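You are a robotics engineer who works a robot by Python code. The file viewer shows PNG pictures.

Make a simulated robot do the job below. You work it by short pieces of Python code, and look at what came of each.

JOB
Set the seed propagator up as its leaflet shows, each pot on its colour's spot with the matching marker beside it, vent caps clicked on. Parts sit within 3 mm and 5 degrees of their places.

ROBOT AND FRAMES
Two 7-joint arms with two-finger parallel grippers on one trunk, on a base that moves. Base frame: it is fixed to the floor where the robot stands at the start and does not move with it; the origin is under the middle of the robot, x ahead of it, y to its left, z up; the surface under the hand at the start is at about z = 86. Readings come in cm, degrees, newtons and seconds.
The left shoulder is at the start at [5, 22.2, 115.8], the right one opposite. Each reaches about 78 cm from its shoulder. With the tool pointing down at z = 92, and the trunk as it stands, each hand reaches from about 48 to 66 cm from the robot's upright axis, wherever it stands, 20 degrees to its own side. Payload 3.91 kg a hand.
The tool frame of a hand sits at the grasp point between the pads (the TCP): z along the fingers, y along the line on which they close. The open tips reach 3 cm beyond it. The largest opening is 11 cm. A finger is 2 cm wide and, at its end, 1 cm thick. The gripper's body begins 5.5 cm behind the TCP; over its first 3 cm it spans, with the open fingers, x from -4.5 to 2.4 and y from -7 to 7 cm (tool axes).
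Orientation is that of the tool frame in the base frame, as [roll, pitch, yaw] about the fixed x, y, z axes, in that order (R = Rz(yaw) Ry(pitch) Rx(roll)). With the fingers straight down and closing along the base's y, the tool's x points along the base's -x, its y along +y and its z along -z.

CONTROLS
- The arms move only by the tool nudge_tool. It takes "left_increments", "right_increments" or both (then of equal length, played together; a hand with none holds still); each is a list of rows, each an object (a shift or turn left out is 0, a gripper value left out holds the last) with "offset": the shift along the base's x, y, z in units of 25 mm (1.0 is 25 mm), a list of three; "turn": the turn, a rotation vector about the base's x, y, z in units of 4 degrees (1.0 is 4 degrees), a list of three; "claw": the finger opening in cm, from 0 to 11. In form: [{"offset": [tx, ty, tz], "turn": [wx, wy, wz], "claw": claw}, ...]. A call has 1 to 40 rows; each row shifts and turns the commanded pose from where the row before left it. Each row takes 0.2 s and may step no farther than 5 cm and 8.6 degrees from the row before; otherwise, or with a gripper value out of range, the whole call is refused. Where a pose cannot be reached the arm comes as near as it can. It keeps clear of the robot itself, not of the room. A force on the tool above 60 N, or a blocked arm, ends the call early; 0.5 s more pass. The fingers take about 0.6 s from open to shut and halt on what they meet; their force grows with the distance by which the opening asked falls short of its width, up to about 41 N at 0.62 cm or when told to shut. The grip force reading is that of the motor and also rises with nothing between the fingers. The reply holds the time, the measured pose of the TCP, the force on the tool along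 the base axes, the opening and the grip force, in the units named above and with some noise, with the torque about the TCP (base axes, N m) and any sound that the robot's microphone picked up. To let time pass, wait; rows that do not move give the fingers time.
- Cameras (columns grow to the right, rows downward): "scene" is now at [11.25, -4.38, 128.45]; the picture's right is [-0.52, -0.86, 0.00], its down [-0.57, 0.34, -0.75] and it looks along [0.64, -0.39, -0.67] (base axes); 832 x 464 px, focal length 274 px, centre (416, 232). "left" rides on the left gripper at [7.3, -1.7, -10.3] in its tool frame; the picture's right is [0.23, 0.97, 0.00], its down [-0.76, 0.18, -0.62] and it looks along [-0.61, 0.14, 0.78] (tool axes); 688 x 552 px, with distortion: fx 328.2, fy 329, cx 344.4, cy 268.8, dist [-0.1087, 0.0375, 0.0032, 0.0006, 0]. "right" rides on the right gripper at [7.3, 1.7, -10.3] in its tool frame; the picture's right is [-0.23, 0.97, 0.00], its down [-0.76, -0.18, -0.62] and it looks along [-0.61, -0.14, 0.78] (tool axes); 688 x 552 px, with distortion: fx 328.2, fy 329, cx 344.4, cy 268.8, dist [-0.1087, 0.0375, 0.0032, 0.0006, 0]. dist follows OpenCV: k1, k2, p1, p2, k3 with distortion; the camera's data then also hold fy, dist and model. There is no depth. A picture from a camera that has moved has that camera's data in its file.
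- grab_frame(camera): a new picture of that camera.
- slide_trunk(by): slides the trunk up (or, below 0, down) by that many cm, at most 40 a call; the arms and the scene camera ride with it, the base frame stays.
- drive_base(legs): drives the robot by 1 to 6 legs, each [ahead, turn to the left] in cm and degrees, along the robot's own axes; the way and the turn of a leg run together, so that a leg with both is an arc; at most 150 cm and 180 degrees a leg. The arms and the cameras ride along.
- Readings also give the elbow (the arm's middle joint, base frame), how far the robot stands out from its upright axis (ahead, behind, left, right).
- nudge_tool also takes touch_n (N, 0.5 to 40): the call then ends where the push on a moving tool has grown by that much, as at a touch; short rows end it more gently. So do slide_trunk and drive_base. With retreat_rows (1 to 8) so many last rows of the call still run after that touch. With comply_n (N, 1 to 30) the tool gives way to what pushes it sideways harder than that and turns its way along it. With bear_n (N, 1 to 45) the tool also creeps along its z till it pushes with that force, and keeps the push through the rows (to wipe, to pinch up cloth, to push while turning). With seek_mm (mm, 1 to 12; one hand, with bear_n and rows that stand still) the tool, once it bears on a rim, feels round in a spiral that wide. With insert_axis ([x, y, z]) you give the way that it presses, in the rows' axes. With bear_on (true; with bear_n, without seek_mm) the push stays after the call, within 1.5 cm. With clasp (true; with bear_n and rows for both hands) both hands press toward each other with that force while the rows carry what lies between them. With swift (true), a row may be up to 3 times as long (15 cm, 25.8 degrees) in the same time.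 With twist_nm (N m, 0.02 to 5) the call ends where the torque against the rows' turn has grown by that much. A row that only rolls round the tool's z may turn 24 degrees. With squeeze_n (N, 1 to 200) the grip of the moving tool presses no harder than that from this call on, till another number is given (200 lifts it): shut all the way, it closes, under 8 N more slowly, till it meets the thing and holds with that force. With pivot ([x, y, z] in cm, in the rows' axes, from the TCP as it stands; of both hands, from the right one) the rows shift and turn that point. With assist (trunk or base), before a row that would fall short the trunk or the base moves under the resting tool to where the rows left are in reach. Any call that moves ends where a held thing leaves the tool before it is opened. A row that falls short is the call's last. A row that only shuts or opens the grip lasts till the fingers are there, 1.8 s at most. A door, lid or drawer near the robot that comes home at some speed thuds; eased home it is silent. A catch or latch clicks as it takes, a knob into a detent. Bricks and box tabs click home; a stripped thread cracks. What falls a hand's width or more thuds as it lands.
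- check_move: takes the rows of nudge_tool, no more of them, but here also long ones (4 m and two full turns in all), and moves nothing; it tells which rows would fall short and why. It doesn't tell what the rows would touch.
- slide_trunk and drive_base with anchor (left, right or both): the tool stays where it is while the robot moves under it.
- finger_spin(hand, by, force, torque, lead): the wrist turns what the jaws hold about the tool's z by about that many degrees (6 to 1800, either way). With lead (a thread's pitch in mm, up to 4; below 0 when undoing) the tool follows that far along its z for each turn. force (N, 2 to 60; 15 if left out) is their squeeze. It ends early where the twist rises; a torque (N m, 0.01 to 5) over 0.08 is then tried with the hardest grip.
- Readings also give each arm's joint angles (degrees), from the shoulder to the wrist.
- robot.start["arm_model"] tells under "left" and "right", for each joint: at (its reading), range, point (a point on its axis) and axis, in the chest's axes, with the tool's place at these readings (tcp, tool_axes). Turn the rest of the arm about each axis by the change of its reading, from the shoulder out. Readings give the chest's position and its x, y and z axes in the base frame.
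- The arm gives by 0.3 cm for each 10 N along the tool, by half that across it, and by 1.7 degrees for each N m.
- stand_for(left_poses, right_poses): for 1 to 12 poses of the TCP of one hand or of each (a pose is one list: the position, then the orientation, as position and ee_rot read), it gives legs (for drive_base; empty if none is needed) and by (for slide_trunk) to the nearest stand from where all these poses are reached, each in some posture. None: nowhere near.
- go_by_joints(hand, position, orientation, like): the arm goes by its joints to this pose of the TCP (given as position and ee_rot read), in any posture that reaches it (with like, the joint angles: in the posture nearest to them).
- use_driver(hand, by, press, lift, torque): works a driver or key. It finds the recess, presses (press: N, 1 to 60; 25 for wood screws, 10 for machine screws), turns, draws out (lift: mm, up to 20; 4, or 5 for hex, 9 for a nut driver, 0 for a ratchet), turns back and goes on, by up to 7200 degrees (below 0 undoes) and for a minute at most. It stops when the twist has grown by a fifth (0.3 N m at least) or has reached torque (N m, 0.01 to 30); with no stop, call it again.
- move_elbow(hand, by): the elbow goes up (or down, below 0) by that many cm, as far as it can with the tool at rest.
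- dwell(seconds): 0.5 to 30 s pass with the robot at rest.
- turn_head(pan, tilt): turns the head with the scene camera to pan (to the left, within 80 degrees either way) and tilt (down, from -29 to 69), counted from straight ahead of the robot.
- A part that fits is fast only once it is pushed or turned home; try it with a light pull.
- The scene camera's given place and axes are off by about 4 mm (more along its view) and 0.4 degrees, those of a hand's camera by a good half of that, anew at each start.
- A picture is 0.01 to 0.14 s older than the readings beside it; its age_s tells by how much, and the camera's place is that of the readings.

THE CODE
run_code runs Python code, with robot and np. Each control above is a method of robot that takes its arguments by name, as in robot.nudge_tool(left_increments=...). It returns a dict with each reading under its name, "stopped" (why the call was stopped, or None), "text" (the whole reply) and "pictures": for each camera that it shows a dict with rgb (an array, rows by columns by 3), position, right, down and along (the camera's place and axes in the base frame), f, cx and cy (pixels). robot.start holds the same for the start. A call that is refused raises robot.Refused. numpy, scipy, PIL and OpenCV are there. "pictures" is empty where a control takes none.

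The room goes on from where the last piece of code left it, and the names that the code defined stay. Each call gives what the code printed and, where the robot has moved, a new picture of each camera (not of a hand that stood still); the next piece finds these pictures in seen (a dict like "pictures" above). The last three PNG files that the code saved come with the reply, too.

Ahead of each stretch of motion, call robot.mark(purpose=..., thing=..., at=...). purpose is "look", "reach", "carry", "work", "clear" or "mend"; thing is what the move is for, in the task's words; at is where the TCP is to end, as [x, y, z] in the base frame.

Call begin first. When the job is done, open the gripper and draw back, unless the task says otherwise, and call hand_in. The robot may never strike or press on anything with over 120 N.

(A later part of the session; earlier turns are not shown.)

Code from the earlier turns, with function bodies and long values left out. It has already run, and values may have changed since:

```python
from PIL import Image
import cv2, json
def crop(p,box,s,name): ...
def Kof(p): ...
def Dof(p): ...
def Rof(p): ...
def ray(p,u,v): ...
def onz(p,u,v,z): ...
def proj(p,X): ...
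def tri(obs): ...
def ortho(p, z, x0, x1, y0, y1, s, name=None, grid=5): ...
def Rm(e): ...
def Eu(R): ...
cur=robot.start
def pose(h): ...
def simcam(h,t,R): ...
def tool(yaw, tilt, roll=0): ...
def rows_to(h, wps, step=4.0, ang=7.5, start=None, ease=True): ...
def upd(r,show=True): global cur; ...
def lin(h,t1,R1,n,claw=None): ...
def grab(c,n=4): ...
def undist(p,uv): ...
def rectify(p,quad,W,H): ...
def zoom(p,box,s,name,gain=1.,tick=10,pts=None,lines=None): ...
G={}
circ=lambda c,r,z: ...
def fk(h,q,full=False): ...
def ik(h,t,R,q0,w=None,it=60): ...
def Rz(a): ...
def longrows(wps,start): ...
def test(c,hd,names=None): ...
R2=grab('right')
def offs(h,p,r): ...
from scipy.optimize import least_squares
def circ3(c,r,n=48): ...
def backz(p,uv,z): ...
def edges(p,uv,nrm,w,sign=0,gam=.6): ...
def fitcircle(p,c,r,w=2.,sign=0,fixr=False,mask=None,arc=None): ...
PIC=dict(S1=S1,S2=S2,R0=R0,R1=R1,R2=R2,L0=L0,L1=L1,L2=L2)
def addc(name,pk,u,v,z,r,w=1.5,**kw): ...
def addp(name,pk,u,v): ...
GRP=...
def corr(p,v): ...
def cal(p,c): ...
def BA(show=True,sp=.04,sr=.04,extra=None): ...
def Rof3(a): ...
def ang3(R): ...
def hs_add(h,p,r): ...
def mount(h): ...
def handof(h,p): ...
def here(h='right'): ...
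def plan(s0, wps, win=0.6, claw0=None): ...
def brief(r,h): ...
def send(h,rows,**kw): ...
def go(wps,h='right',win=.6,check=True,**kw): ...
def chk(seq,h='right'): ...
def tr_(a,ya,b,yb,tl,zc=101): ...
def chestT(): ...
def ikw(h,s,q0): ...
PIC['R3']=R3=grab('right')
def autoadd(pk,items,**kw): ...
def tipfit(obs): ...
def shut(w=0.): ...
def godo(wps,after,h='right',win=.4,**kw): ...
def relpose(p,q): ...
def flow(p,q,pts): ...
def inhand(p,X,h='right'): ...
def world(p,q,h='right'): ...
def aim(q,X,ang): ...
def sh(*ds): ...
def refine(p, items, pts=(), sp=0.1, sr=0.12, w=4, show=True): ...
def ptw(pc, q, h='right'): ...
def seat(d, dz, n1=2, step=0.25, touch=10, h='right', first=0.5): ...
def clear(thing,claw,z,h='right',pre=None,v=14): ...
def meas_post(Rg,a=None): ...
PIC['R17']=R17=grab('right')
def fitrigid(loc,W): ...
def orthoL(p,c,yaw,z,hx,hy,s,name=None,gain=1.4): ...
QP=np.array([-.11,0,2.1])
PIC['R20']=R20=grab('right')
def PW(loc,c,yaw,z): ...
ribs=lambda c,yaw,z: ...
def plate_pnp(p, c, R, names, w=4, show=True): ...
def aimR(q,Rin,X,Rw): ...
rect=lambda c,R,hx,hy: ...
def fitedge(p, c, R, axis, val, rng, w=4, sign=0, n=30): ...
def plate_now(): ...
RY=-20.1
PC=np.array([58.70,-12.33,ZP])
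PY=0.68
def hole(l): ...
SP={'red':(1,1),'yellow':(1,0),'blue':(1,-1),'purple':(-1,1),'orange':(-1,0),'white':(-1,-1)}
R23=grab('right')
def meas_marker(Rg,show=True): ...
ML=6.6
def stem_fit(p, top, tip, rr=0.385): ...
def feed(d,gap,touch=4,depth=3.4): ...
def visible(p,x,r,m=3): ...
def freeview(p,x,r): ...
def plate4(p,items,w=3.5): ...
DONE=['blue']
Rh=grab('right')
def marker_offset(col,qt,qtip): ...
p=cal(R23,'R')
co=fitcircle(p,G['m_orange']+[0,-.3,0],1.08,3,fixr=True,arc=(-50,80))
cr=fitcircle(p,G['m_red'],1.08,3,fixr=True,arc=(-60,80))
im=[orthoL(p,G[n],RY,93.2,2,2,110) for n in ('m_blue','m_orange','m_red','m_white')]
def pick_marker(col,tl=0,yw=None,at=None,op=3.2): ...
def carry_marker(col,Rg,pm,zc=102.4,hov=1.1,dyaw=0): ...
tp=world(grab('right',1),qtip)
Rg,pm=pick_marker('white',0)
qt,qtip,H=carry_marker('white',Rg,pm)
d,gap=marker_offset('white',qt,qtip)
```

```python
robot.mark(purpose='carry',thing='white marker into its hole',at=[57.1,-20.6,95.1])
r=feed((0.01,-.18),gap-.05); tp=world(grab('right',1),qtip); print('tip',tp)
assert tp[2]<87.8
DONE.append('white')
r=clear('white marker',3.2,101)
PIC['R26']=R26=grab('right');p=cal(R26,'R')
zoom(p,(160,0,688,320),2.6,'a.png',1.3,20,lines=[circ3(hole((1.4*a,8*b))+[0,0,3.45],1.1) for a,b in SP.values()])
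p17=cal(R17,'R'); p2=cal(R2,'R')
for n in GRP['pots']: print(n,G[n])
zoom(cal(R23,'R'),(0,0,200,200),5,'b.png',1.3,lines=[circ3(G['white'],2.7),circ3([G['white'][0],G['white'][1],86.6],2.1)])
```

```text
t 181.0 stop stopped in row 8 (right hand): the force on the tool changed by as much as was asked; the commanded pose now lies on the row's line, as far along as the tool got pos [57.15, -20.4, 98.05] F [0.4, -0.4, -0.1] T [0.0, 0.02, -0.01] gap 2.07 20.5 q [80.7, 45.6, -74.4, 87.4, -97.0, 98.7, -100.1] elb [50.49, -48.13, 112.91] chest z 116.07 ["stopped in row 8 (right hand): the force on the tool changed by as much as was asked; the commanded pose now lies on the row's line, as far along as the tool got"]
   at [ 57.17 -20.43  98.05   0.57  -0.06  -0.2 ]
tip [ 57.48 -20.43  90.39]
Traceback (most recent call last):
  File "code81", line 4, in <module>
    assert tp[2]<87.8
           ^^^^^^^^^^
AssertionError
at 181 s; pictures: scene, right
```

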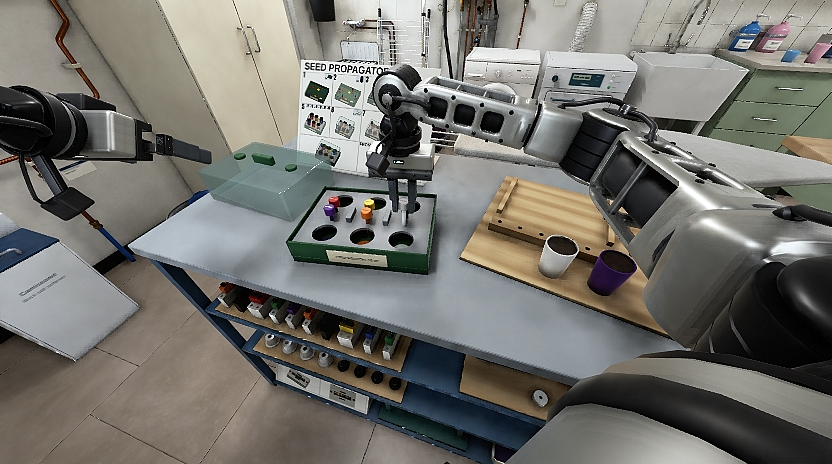

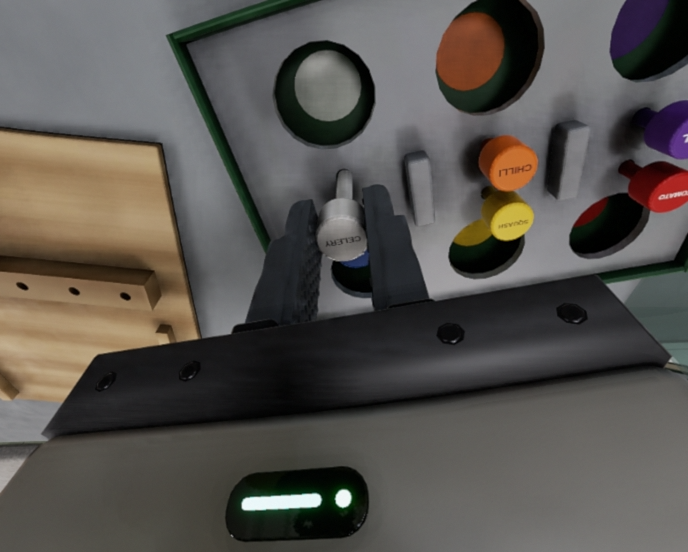

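```python
Rs=grab('right');p=cal(Rs,'R')
H2=fitcircle(p,hole((-1.4,-8))+[0,-.1,0],.425,3,fixr=True,sign=1,arc=(195,55))[0]
c4,Rp4=plate4(p,[((-5.6,-8),2.51,dict(fixr=True,arc=(180,70))),((-1.4,-8),.425,dict(sign=1,fixr=True,arc=(195,55)))]); H2=c4+Rp4@[-1.4,-8,0]
tip=world(Rs,qtip); print(H2,tip,stem_fit(p,world(Rs,qt),tip))
zoom(p,(320,155,370,215),16,'a.png',1.0,tick=5,lines=[circ3(H2,.425)])
zoom(Rh if False else p,(320,155,370,215),16,'b.png',1.0,tick=5)
```

```text
plate shift [ 0.03 -0.07 -0.12  0.12] res 0.14 2
[ 57.44 -20.42  90.45] [ 57.48 -20.43  90.39] (array([ 57.5 , -20.38,  90.39]), np.float64(0.41905514391053156), np.float64(-0.05089495466422961))
at 181 s; pictures: a.png, b.png
```

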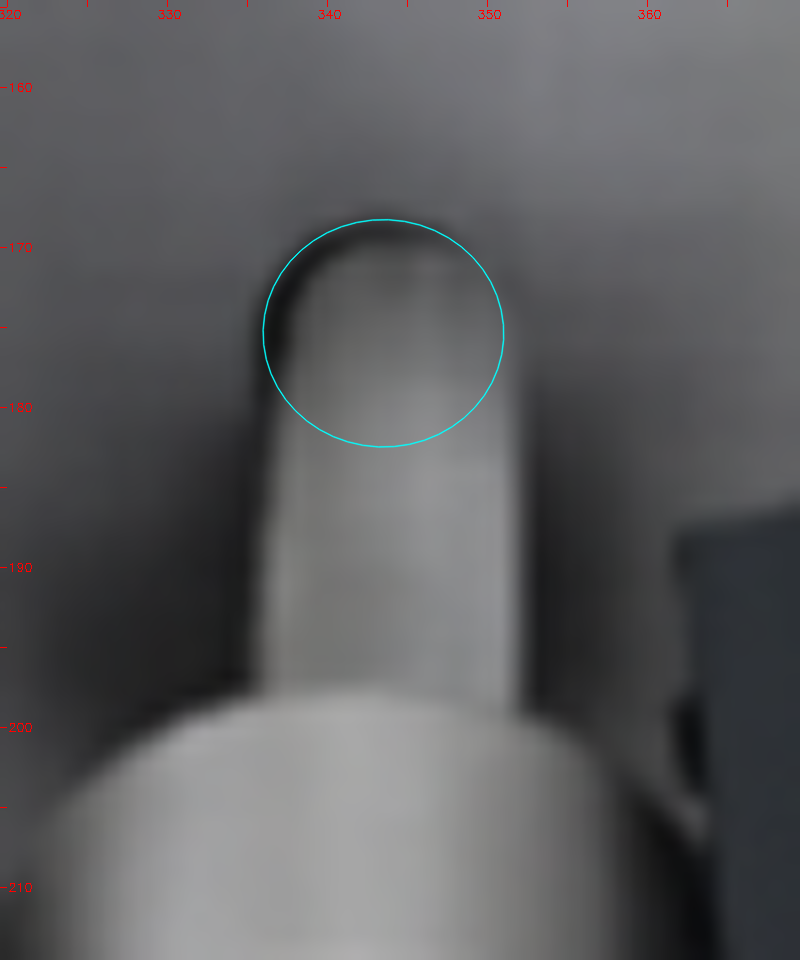

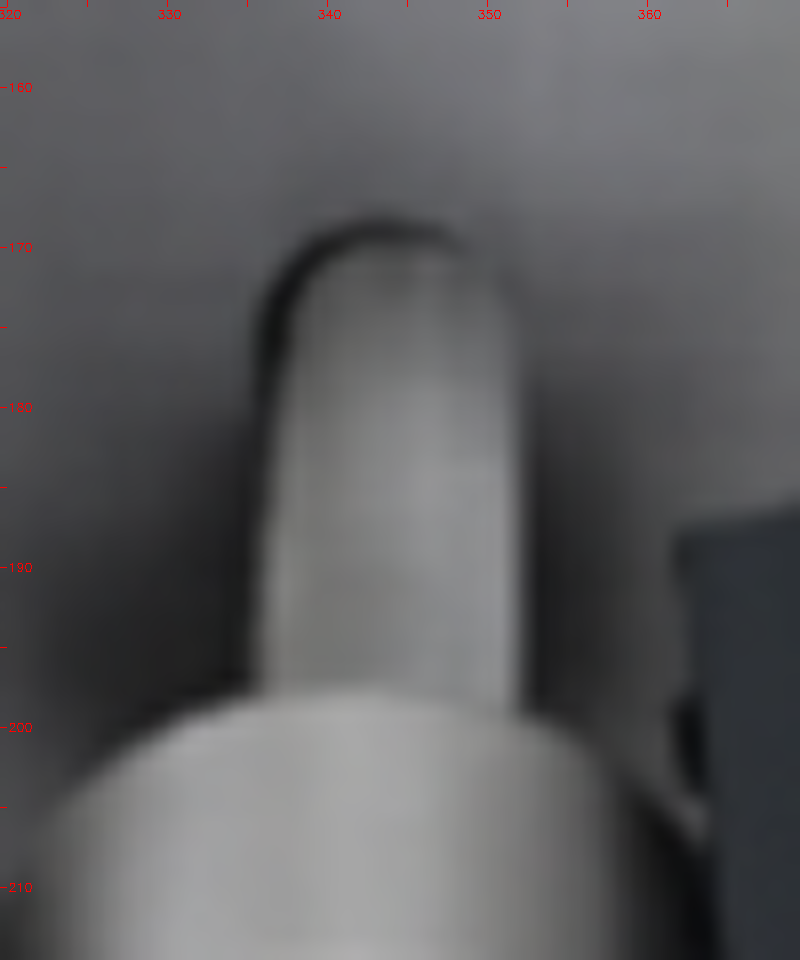

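```python
r=send('right',sh((-.02,-.13,0),(0,0,-.2),(0,0,-.25),*[(0,0,-.4)]*7),touch_n=5); tp=world(grab('right',1),qtip); print('tip',tp)
assert tp[2]<87.7
DONE.append('white')
r=clear('white marker',3.2,101)
PIC['R26']=R26=grab('right');p=cal(R26,'R')
zoom(p,(160,0,688,320),2.6,'a.png',1.3,20,lines=[circ3(hole((1.4*a,8*b))+[0,0,3.45],1.1) for a,b in SP.values()])
for n in GRP['pots']: print(n,G[n])
zoom(cal(R23,'R'),(0,0,200,200),5,'b.png',1.3,lines=[circ3(G['white'],2.7),circ3([G['white'][0],G['white'][1],86.6],2.1)])
```

```text
t 183.3 stop None pos [57.15, -20.46, 95.04] F [-1.0, -0.3, 4.2] T [-0.05, 0.01, -0.01] gap 2.07 20.0 q [77.6, 45.9, -75.5, 87.4, -99.0, 95.1, -100.4] elb [50.27, -48.2, 112.07] chest z 116.08 []
   at [ 57.1  -20.51  95.05   0.52   0.11  -0.15]
tip [ 57.44 -20.5   87.4 ]
t 185.5 stop None pos [57.13, -20.56, 100.68] F [0.3, -0.7, 0.9] T [-0.02, 0.0, -0.01] gap 3.2 0.0 q [83.2, 45.5, -73.1, 87.2, -95.5, 102.0, -100.0] elb [50.29, -48.14, 114.09] chest z 116.07 []
   at [ 57.14 -20.66 100.75   0.53  -0.06  -0.12]
blue [ 46.94 -70.95  93.76]
purple [ 49.92 -58.46  93.76]
white [ 52.66 -50.1   93.77]
yellow [ 51.66 -85.34  93.76]
orange [ 69.24 -75.54  93.76]
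red [ 64.9  -91.19  93.76]
at 185 s; pictures: scene, right, a.png, b.png
```

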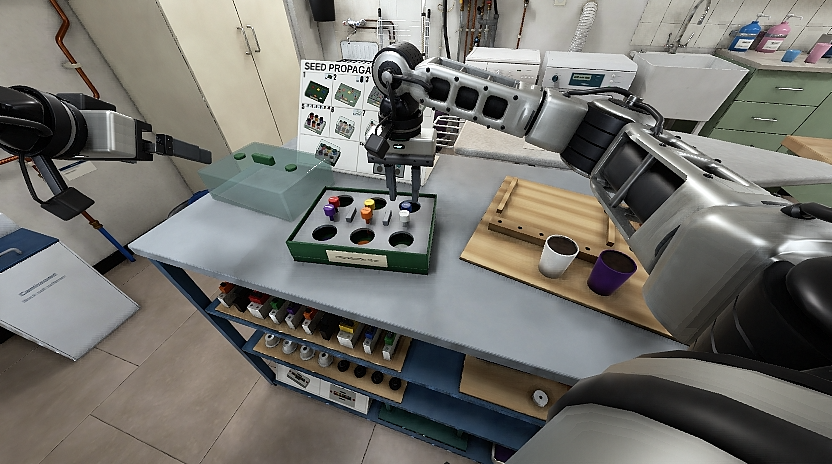

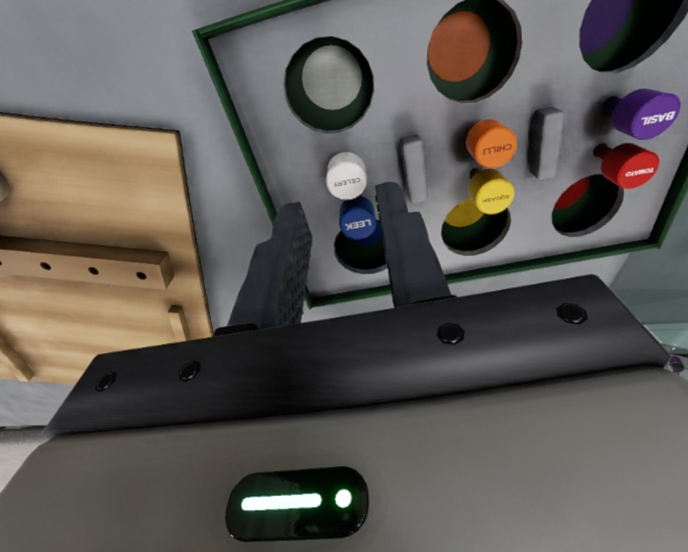

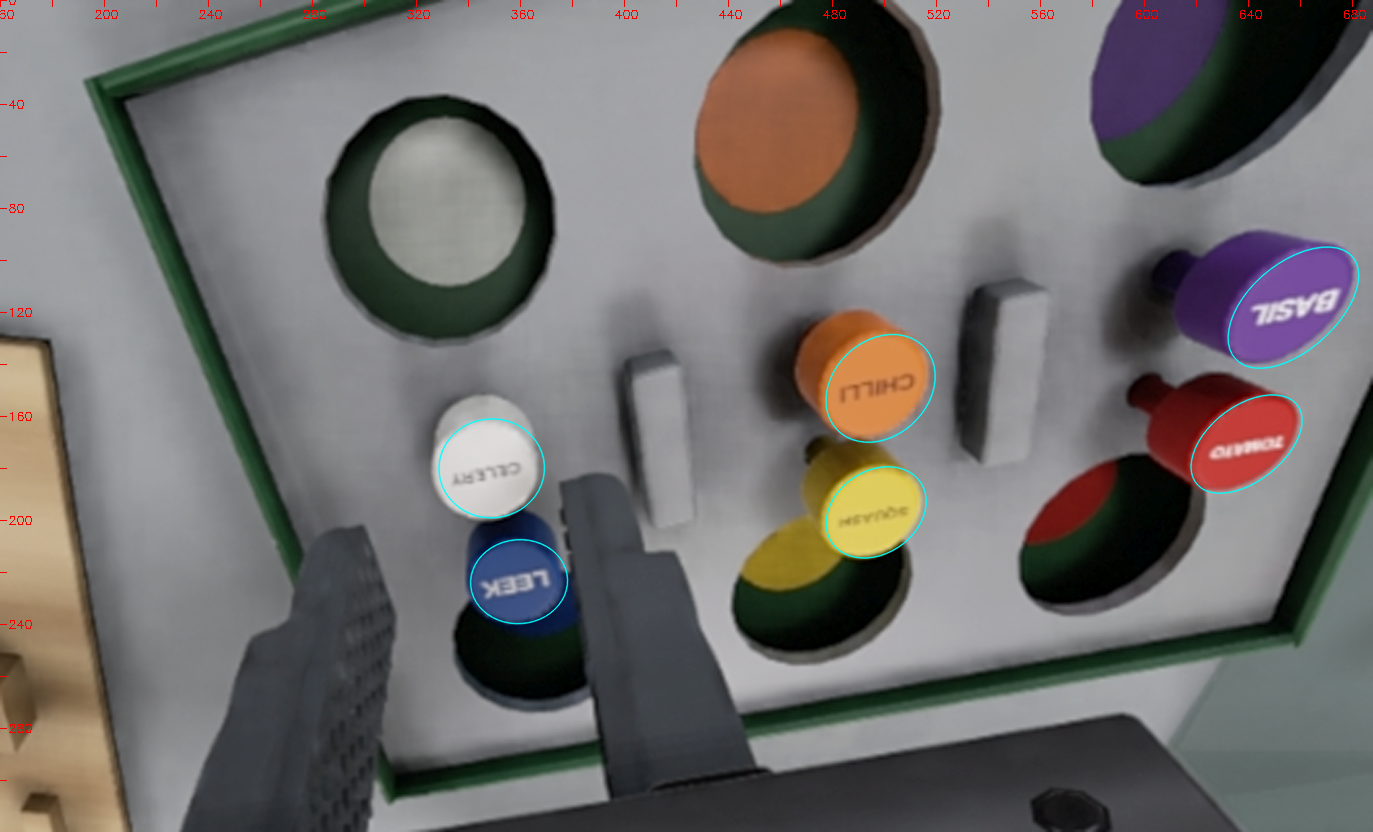

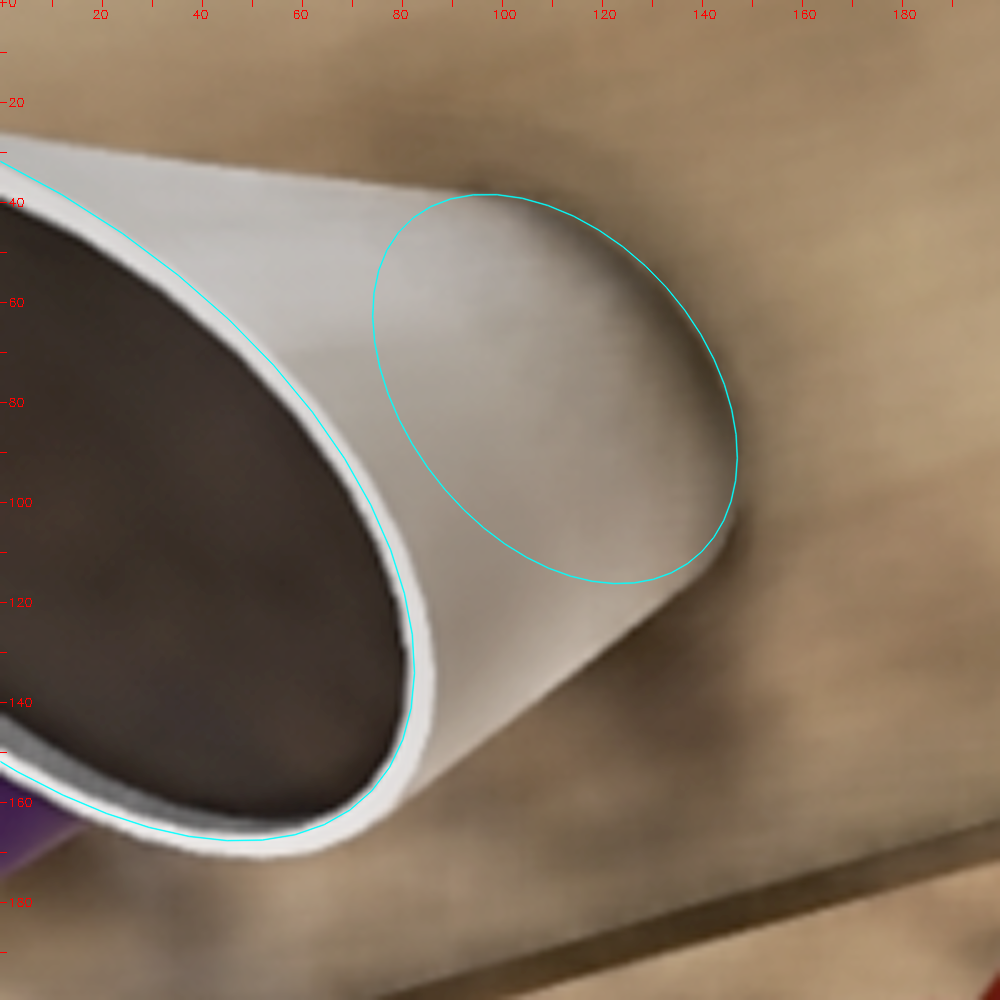

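```python
def pot_edges(p,c,rt,zt,rb,w=5):
    # silhouette points of a pot: rim arc and foot arc that lie on the outline
    out=[]; cam=p['position']; u=np.r_[c[:2],0]-[cam[0],cam[1],0]; dist=np.linalg.norm(u); a0=np.arctan2(u[1],u[0])
    top=circ3([c[0],c[1],zt],rt,90)[:-1]; bot=circ3([c[0],c[1],86.6],rb,90)[:-1]; uv=proj(p,np.r_[top,bot])
    hull=set(cv2.convexHull(uv.astype(np.float32),returnPoints=False).ravel())
    for off,X in ((0,top),(90,bot)):
        U=uv[off:off+90]; t=np.roll(U,-1,0)-np.roll(U,1,0); n=np.c_[t[:,1],-t[:,0]]; n/=np.linalg.norm(n,axis=1)[:,None]; n*=np.sign(((U-U.mean(0))*n).sum(1))[:,None]
        k=np.array([i for i in range(90) if all(((i+j)%90)+off in hull for j in (-2,0,2))],int)
        if off==0 and len(k):
            E,g=edges(p,U[k],n[k],w); ok=(g>.05)&(E[:,1]<335-.135*E[:,0]); out.append((off,E[ok]))
    return out
views={'purple':['R1','R2','R3'],'blue':['R1','R2','R3','R12'],'white':['R1','R2','R23'],'yellow':['R1','R2','R17'],'red':['R17'],'orange':['R1','R20']}
PIC['R23']=R23
PV={'rt':2.72,'zt':93.65}; PXY={n:G[n][:2].copy() for n in views}; PXY['red']+=[.35,.15];PXY['yellow']+=[.2,0]
for ww in (3,2,1.5):
    dat=[(n,cal(PIC[k],'R'),E) for n in views for k in views[n] for off,E in pot_edges(cal(PIC[k],'R'),PXY[n],PV['rt']+.03,PV['zt'],2.1,ww) if len(E)>5]
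    ns=list(views)
    def f(v):
        o=[]
        for j,(n,p,E) in enumerate(dat):
            i=ns.index(n); X=backz(p,E,v[1]); o.append((np.linalg.norm(X[:,:2]-v[2+2*i:4+2*i]-v[14+2*j:16+2*j],axis=1)-v[0])/.04)
        return np.r_[np.concatenate(o),v[14:]/.02]
    s=least_squares(f,np.r_[PV['rt'],PV['zt'],np.ravel([PXY[n] for n in ns]),np.zeros(2*len(dat))],loss='cauchy'); v=s.x
    PV=dict(rt=v[0],zt=v[1]); PXY={n:v[2+2*i:4+2*i] for i,n in enumerate(ns)}
print(PV,PXY,np.median(abs(s.fun))*.04)
L_=lambda ns:[circ3([*PXY[n],PV['zt']],PV['rt']) for n in ns]+[circ3([*PXY[n],86.6],2.1) for n in ns]
zoom(cal(R17,'R'),(150,30,560,300),3.3,'a.png',1.5,20,lines=L_(['yellow','red']))
zoom(cal(R3,'R'),(80,0,580,290),2.8,'b.png',1.5,20,lines=L_(['blue','purple']))
```

```text
{'rt': np.float64(2.5724202945610077), 'zt': np.float64(93.89150398960244)} {'purple': array([ 49.93, -58.52]), 'blue': array([ 46.98, -70.9 ]), 'white': array([ 52.62, -50.25]), 'yellow': array([ 51.66, -85.22]), 'red': array([ 65.22, -90.88]), 'orange': array([ -42604.47, -155228.22])} 0.01729260674701738
at 185 s; pictures: a.png, b.png
```

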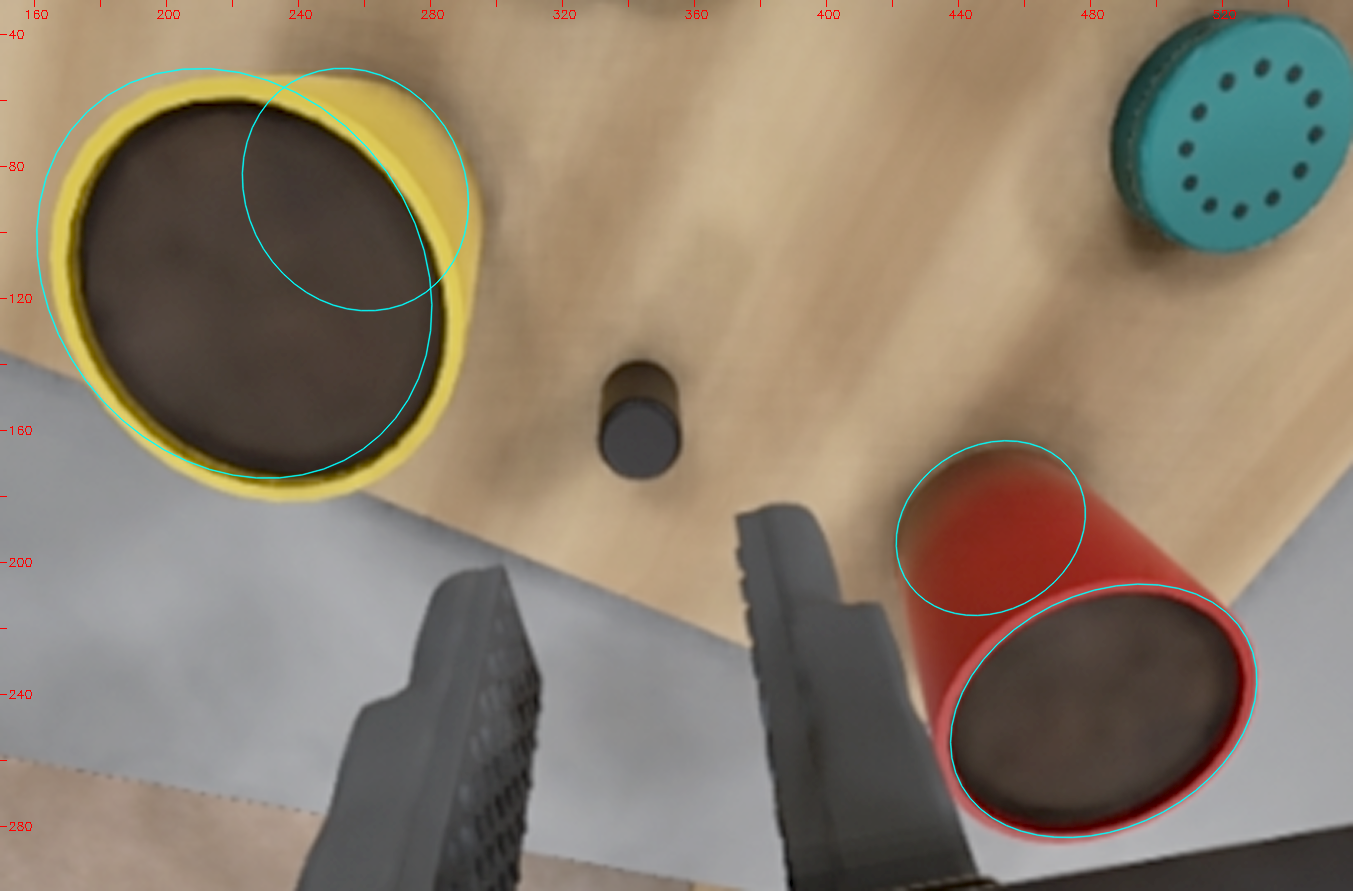

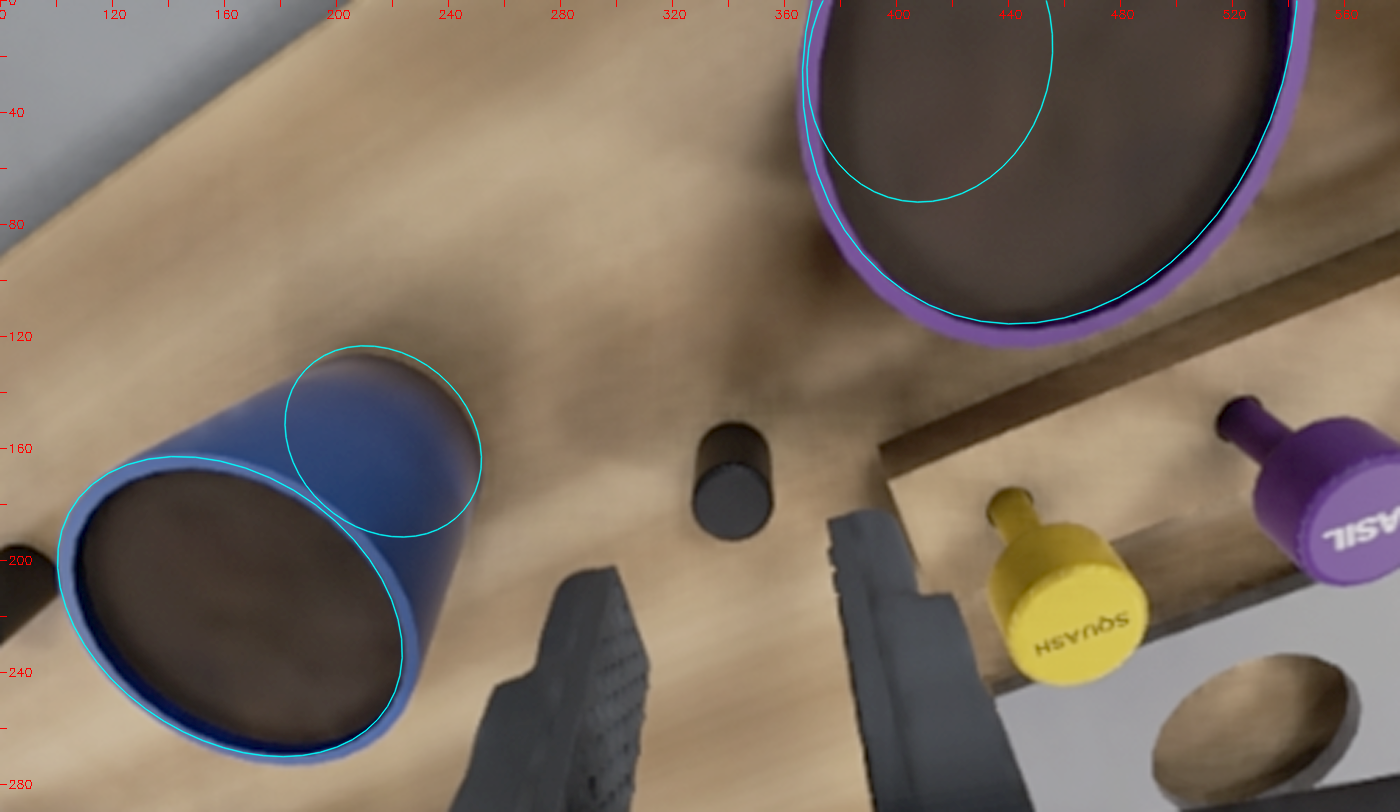

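```python
MP=[('yellow','R17',[(165.3,105),(215,52.5),(237,181.3),(291,125),(180,152)]),('red','R17',[(531,236),(474,284.3),(432.5,255),(493,205.3)]),
('blue','R3',[(100.8,200),(146,161.8),(184,272.3),(229,232)]),('purple','R3',[(444,123.3),(364.8,25),(547.5,0)]),('white','R23',[(86.3,135),(52,170.7),(0,155),(0,30)]),
('blue','R2',[(253.3,150),(319.8,155),(289,185),(285,119.3)]),('purple','R2',[(438,17.5),(428,103.3),(471.8,55),(394,62)]),('white','R1',[(505,63),(485,127.8),(461,100),(528.3,87)]),
('orange','R1',[(367,295),(402.7,292),(383,303.3),(387,284.5)]),('yellow','R1',[(228,277.5),(268.8,281),(251,290.8),(246,267.3)])]
def f(v): return np.concatenate([(np.linalg.norm(backz(cal(PIC[k],'R'),E,v[1])[:,:2]-v[2+2*ns.index(n):4+2*ns.index(n)],axis=1)-v[0]) for n,k,E in MP])
s=least_squares(f,np.r_[2.75,93.6,np.ravel([G[n][:2] for n in ns])],loss='soft_l1',f_scale=.05); v=s.x
PV=dict(rt=v[0],zt=v[1]); PXY={n:v[2+2*i:4+2*i] for i,n in enumerate(ns)}; print(PV,PXY,np.abs(s.fun).mean())
zoom(cal(R17,'R'),(150,30,560,300),3.3,'a.png',1.5,20,lines=L_(['yellow','red']))
zoom(cal(R20,'R'),(0,260,140,440),5,'b.png',1.5,20,lines=L_(['orange']))
QR=np.array([-.11,0,1.5])
POT={'red':(-52,20,32),'yellow':(-55,4,15),'blue':(-35,0,0),'purple':(-20,0,10),'orange':(-32,6,0),'white':(-15,0,0)}
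for n,(y0,tl,y1) in POT.items():
    a=aim(QR,[*PXY[n],PV['zt']],(y0,tl)); H=hole((5.6*SP[n][0],8*SP[n][1])); b=aim(QR,[H[0],H[1],94.45],(y1,tl))
    print(n,np.array(a),chk([(a[0],a[1],101,y0,tl),a,(a[0],a[1],104,y0,tl),((a[0]+b[0])/2,(a[1]+b[1])/2,104,(y0+y1)/2,tl),(b[0],b[1],104,y1,tl),b]))
```

```text
{'rt': np.float64(2.740373927343888), 'zt': np.float64(93.71140210169087)} {'purple': array([ 50.08, -58.54]), 'blue': array([ 47.06, -71.03]), 'white': array([ 52.81, -50.22]), 'yellow': array([ 51.91, -85.47]), 'red': array([ 65.2 , -91.01]), 'orange': array([ 69.31, -75.63])} 0.044099684508558966
red [ 64.82 -90.52  95.08 -52.    20.     0.  ] every row is in reach
yellow [ 51.79 -85.29  95.2  -55.     4.     0.  ] every row is in reach
blue [ 46.97 -70.97  95.21 -35.     0.     0.  ] every row is in reach
purple [ 49.97 -58.51  95.21 -20.     0.     0.  ] every row is in reach
orange [ 69.08 -75.49  95.19 -32.     6.     0.  ] every row is in reach
white [ 52.7  -50.19  95.21 -15.     0.     0.  ] every row is in reach
at 185 s; pictures: scene, a.png, b.png
```

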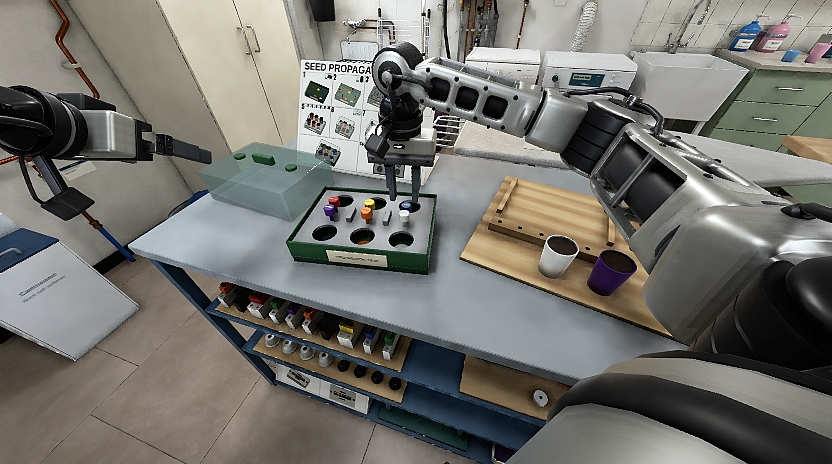

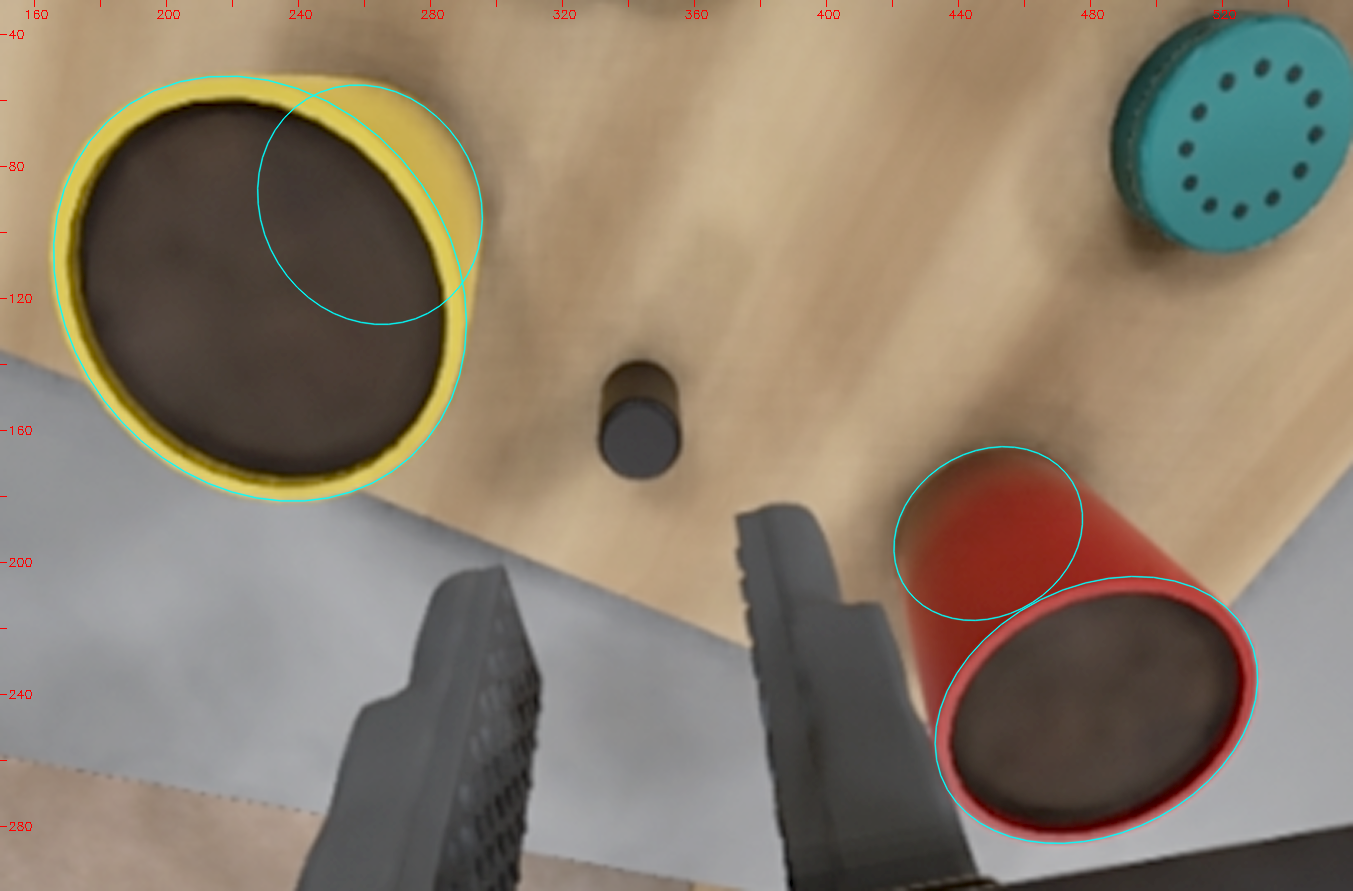

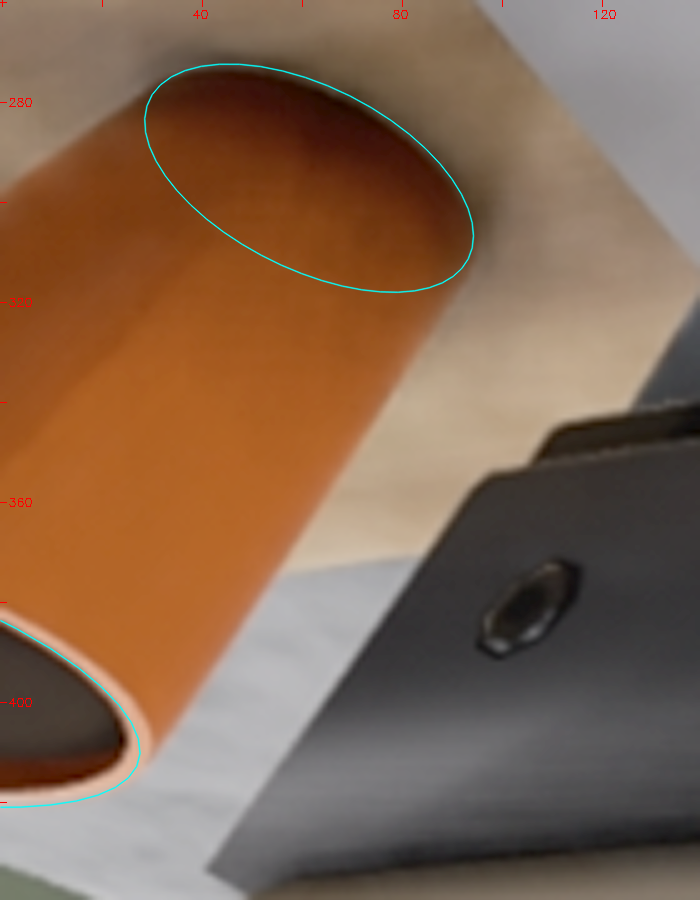

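```python
ZT=93.65
def meas_pot(Rg,top=None,name='a.png'):
    p=cal(Rg,'R'); yw=ang3(handof('right',Rg)[1])[0]; g=world(Rg,QR) if top is None else top
    ci=fitcircle(p,[g[0],g[1],ZT],2.5,5,fixr=True,sign=1,arc=(yw+180,55))
    cb=fitcircle(p,[g[0],g[1],86.62],2.1,4,fixr=True,arc=(yw+180,50))
    print('rim',ci,'foot',cb)
    zoom(p,(230,90,460,330),3.5,name,1.5,20,lines=[circ3(ci[0],2.75),circ3(ci[0],2.5),circ3([ci[0][0],ci[0][1],86.6],2.1)])
    return ci[0]
def pick_pot(n,via=None):
    y0,tl,y1=POT[n]; w=aim(QR,[*PXY[n],ZT],(y0,tl))
    robot.mark(purpose='reach',thing=n+' pot',at=list(w[:3]))
    r=go((via or [])+[((w[0],w[1],101.5,y0,tl),22,7.0),((w[0],w[1],98.5,y0,tl),11,7.0),(w,7,7.0)],win=.5)
    assert abs(r['right_contact_force'][2])<3 and r['right_finger_gap']>6.8
    r=send('right',shut(),squeeze_n=18)
    assert 4.9<r['right_finger_gap']<5.7
    Rg=grab('right'); return Rg,meas_pot(Rg)
Rg,pm=pick_pot('blue'); print(PXY['blue'],inhand(Rg,pm))
```

```text
t 189.3 stop None pos [46.95, -71.04, 95.05] F [-0.4, -0.5, 0.9] T [-0.02, -0.03, 0.01] gap 6.95 0.1 q [84.1, 137.6, -93.6, 113.6, -89.0, 81.2, -129.6] elb [19.11, -77.05, 118.1] chest z 116.31 []
   at [ 46.94 -70.89  95.12 -34.57   0.12   0.16]
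t 190.8 stop None pos [46.95, -71.04, 95.07] F [-0.9, 0.3, -0.1] T [-0.01, -0.02, 0.03] gap 5.32 15.8 q [84.0, 137.6, -93.6, 113.6, -89.0, 81.1, -129.2] elb [19.11, -77.05, 118.1] chest z 116.31 []
   at [ 47.   -70.83  95.01 -34.98   0.11   0.1 ]
rim (array([ 47.09, -70.9 ,  93.65]), 2.5, 0.1098100170187852, 18) foot (array([ 47.01, -70.92,  86.62]), 2.1, 0.14420778434009013, 16)
[ 47.06 -71.03] [-0.11 -0.    1.36]
at 191 s; pictures: scene, right, a.png
```

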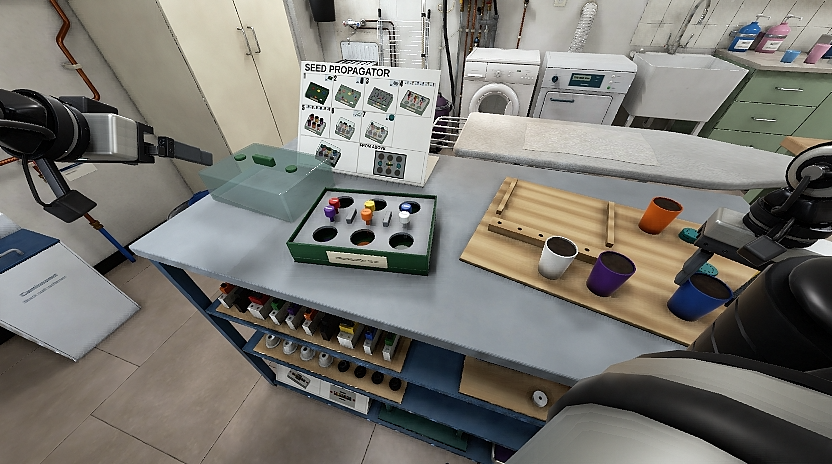

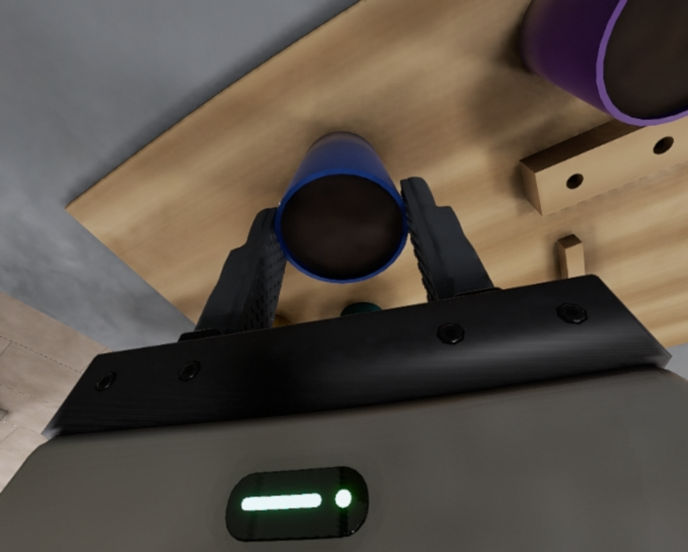

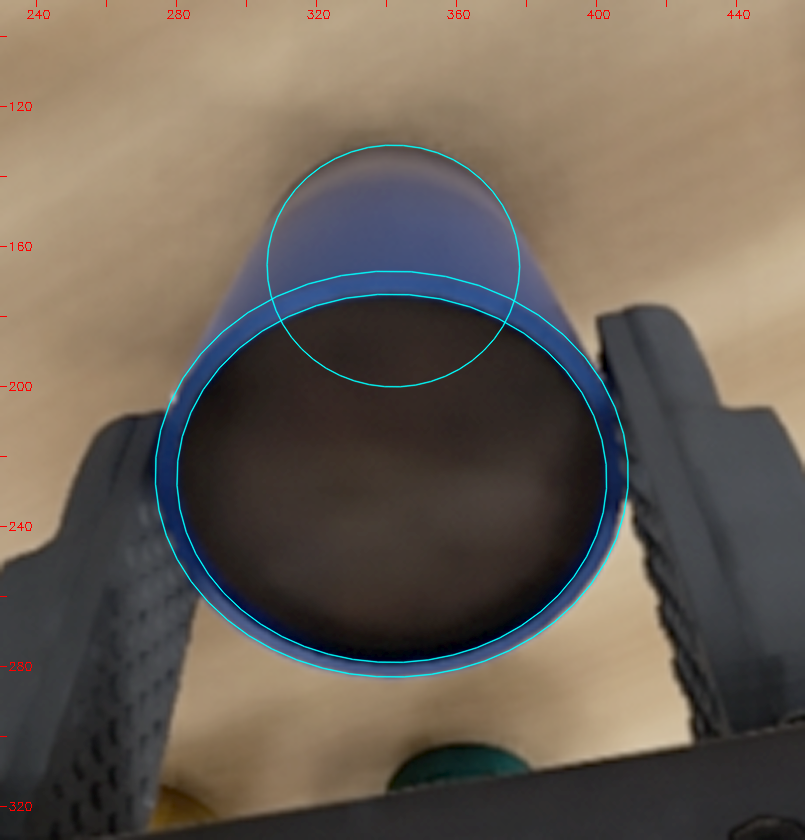

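```python
def carry_pot(n,Rg,pm,hov=1.2,zb=95.8):
    s=here(); qr=inhand(Rg,pm); qf=inhand(Rg,[pm[0],pm[1],86.6]); H=hole((5.6*SP[n][0],8*SP[n][1])); ang=(POT[n][2],s[4],s[5]); w=aim(qf,H+[0,0,hov],ang); zc=s[2]+zb-86.6
    robot.mark(purpose='carry',thing=n+' pot to the '+n+' spot',at=[w[0],w[1],w[2]-hov-3.15])
    r=go([((s[0],s[1],zc,*s[3:]),12),((w[0],w[1],zc,*ang),21),(w,8)],win=.6)
    return qr,qf,H
PD=[]
def pot_offset(n,qr,qf):
    Rh=grab('right');p=cal(Rh,'R'); yw=ang3(handof('right',Rh)[1])[0]; top=world(Rh,qr); ft=world(Rh,qf); sx,sy=SP[n]
    items=[]
    for c_,(a,b) in SP.items():
        l=(5.6*a,8*b)
        if c_ not in PD+[n] and freeview(p,hole(l),2.5):
            u=p['position']-hole(l); items.append((l,2.51,dict(fixr=True,arc=(np.degrees(np.arctan2(u[1],u[0])),75),sign=1)))
    if sx<0: items.append(((5.6*sx,8*sy),2.51,dict(fixr=True,arc=(yw+180,60),sign=1)))
    c4,Rp4=plate4(p,items) if items else (PC,Rz(PY)); H2=c4+Rp4@[5.6*sx,8*sy,0]
    ci=fitcircle(p,top,2.5,4,fixr=True,sign=1,arc=(yw+180,55)); cb=fitcircle(p,ft+[0,0,.05],2.1,3,fixr=True,arc=(yw+180,50))
    print('hole',H2,'top',top,ci[0],'foot',ft,cb)
    zoom(p,(230,60,460,300),4,'a.png',1.5,20,lines=[circ3(H2,2.5),circ3(ft,2.1),circ3(top,2.75)])
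    return (H2-ft)[:2],ft[2]-H2[2]
qr,qf,H=carry_pot('blue',Rg,pm)
d,gap=pot_offset('blue',qr,qf); print(d,gap)
```

```text
t 195.7 stop None pos [64.09, -20.29, 100.31] F [0.2, -0.2, -1.4] T [0.02, 0.03, 0.0] gap 5.31 15.9 q [85.1, 40.3, -73.9, 67.0, -98.7, 100.3, -114.7] elb [50.57, -45.33, 114.34] chest z 115.94 []
   at [ 64.28 -20.26 100.3    0.14   0.08  -0.04]
plate shift [ 0.05 -0.04  0.06  0.06] res 0.05 2
hole [ 64.45 -20.29  90.63] top [ 64.39 -20.26  98.94] [ 64.39 -20.26  98.94] foot [ 64.39 -20.28  91.89] (array([ 64.31, -20.36,  91.94]), 2.1, 0.22767637344160369, 14)
[ 0.07 -0.02] 1.2545812780206234
at 196 s; pictures: scene, right, a.png
```

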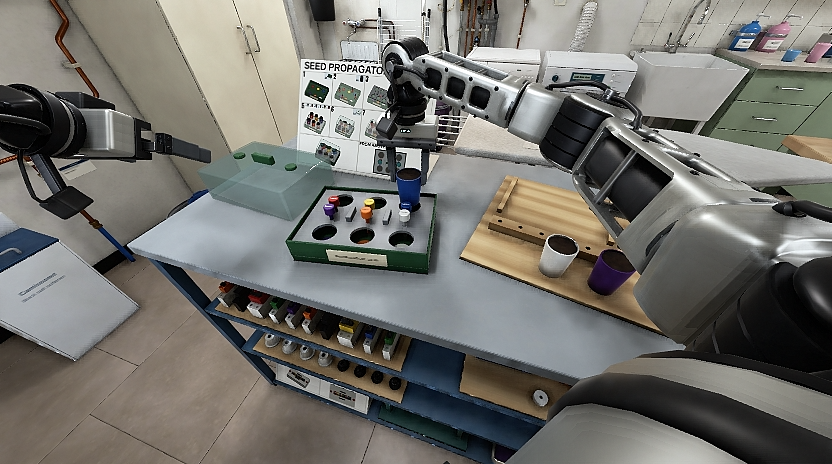

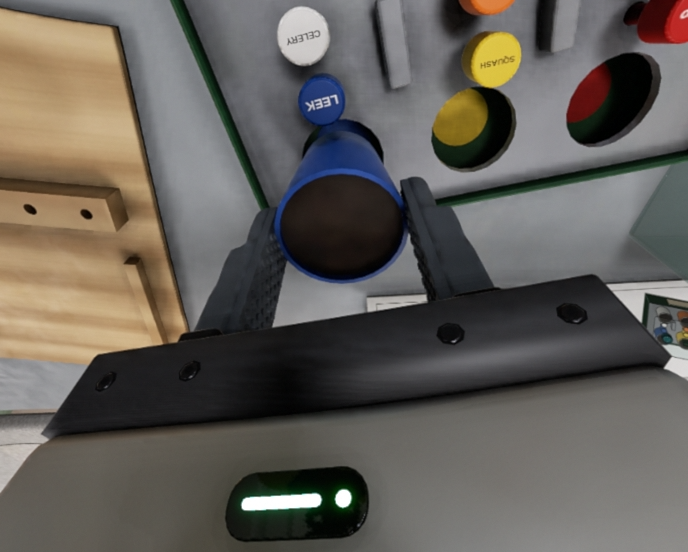

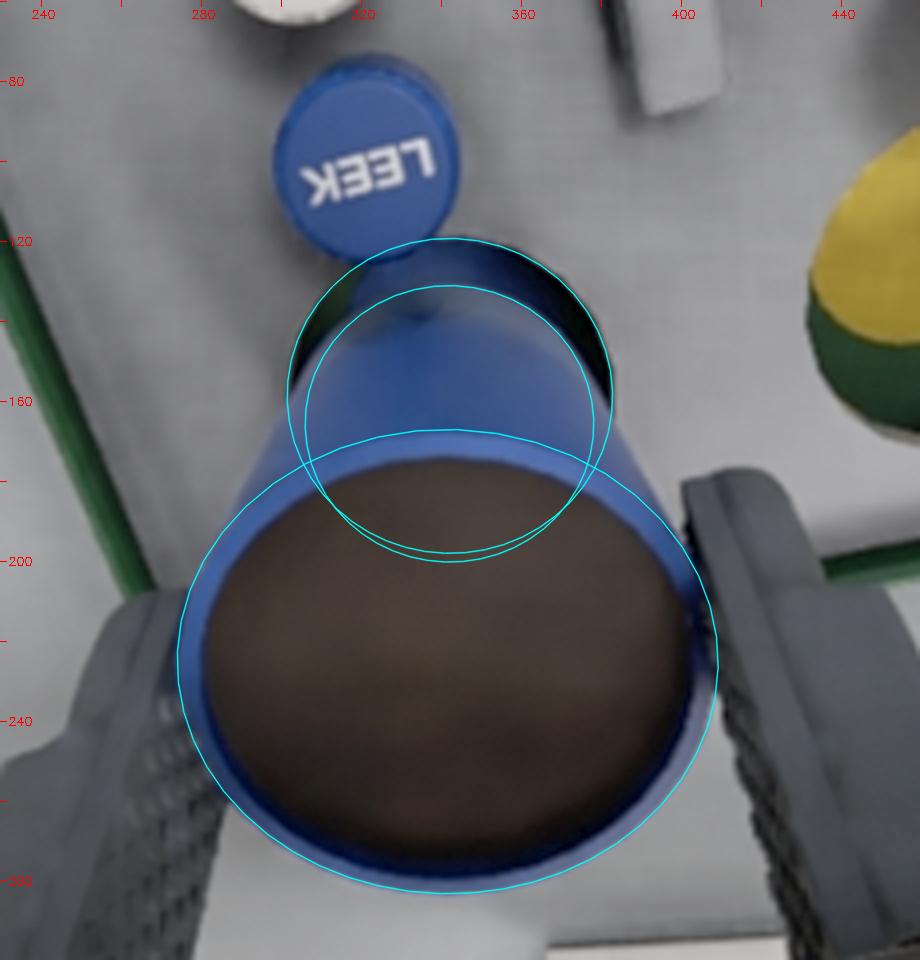

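```python
def lower(d,gap,touch=6,extra=.25):
    tot=gap+3.15+extra; rows=sh(*[(d[0]/2,d[1]/2,-.4)]*2); n=int(np.ceil((tot-1.4)/.5)); rows+=sh(*[(0,0,-(tot-1.4)/n)]*n)+sh((0,0,-.3),(0,0,-.3))
    return send('right',rows,touch_n=touch)
r=lower(d,gap); ft=world(grab('right',1),qf); print('foot',ft)
assert ft[2]<87.7
PD.append('blue')
r=clear('blue pot',7.0,100.5)
Rc=grab('right');p=cal(Rc,'R')
zoom(p,(230,40,460,280),4,'a.png',1.5,20,lines=[circ3(H+[0,0,3.9],2.75)])
```

```text
t 198.2 stop None pos [64.17, -20.28, 95.86] F [0.4, -0.1, 2.5] T [0.06, -0.05, -0.03] gap 5.31 16.6 q [80.6, 40.8, -75.0, 67.4, -100.1, 95.1, -114.8] elb [50.45, -45.85, 112.46] chest z 115.95 []
   at [ 64.13 -20.42  95.98   0.09   0.21   0.13]
foot [ 64.26 -20.42  87.57]
t 199.9 stop None pos [64.2, -20.26, 100.22] F [-0.9, 0.0, 0.0] T [-0.04, -0.01, 0.01] gap 7.02 0.1 q [84.9, 40.3, -73.9, 66.8, -98.4, 100.2, -114.9] elb [50.1, -45.42, 114.35] chest z 115.94 []
   at [ 64.16 -20.4  100.19   0.17  -0.36   0.16]
at 200 s; pictures: scene, right, a.png
```

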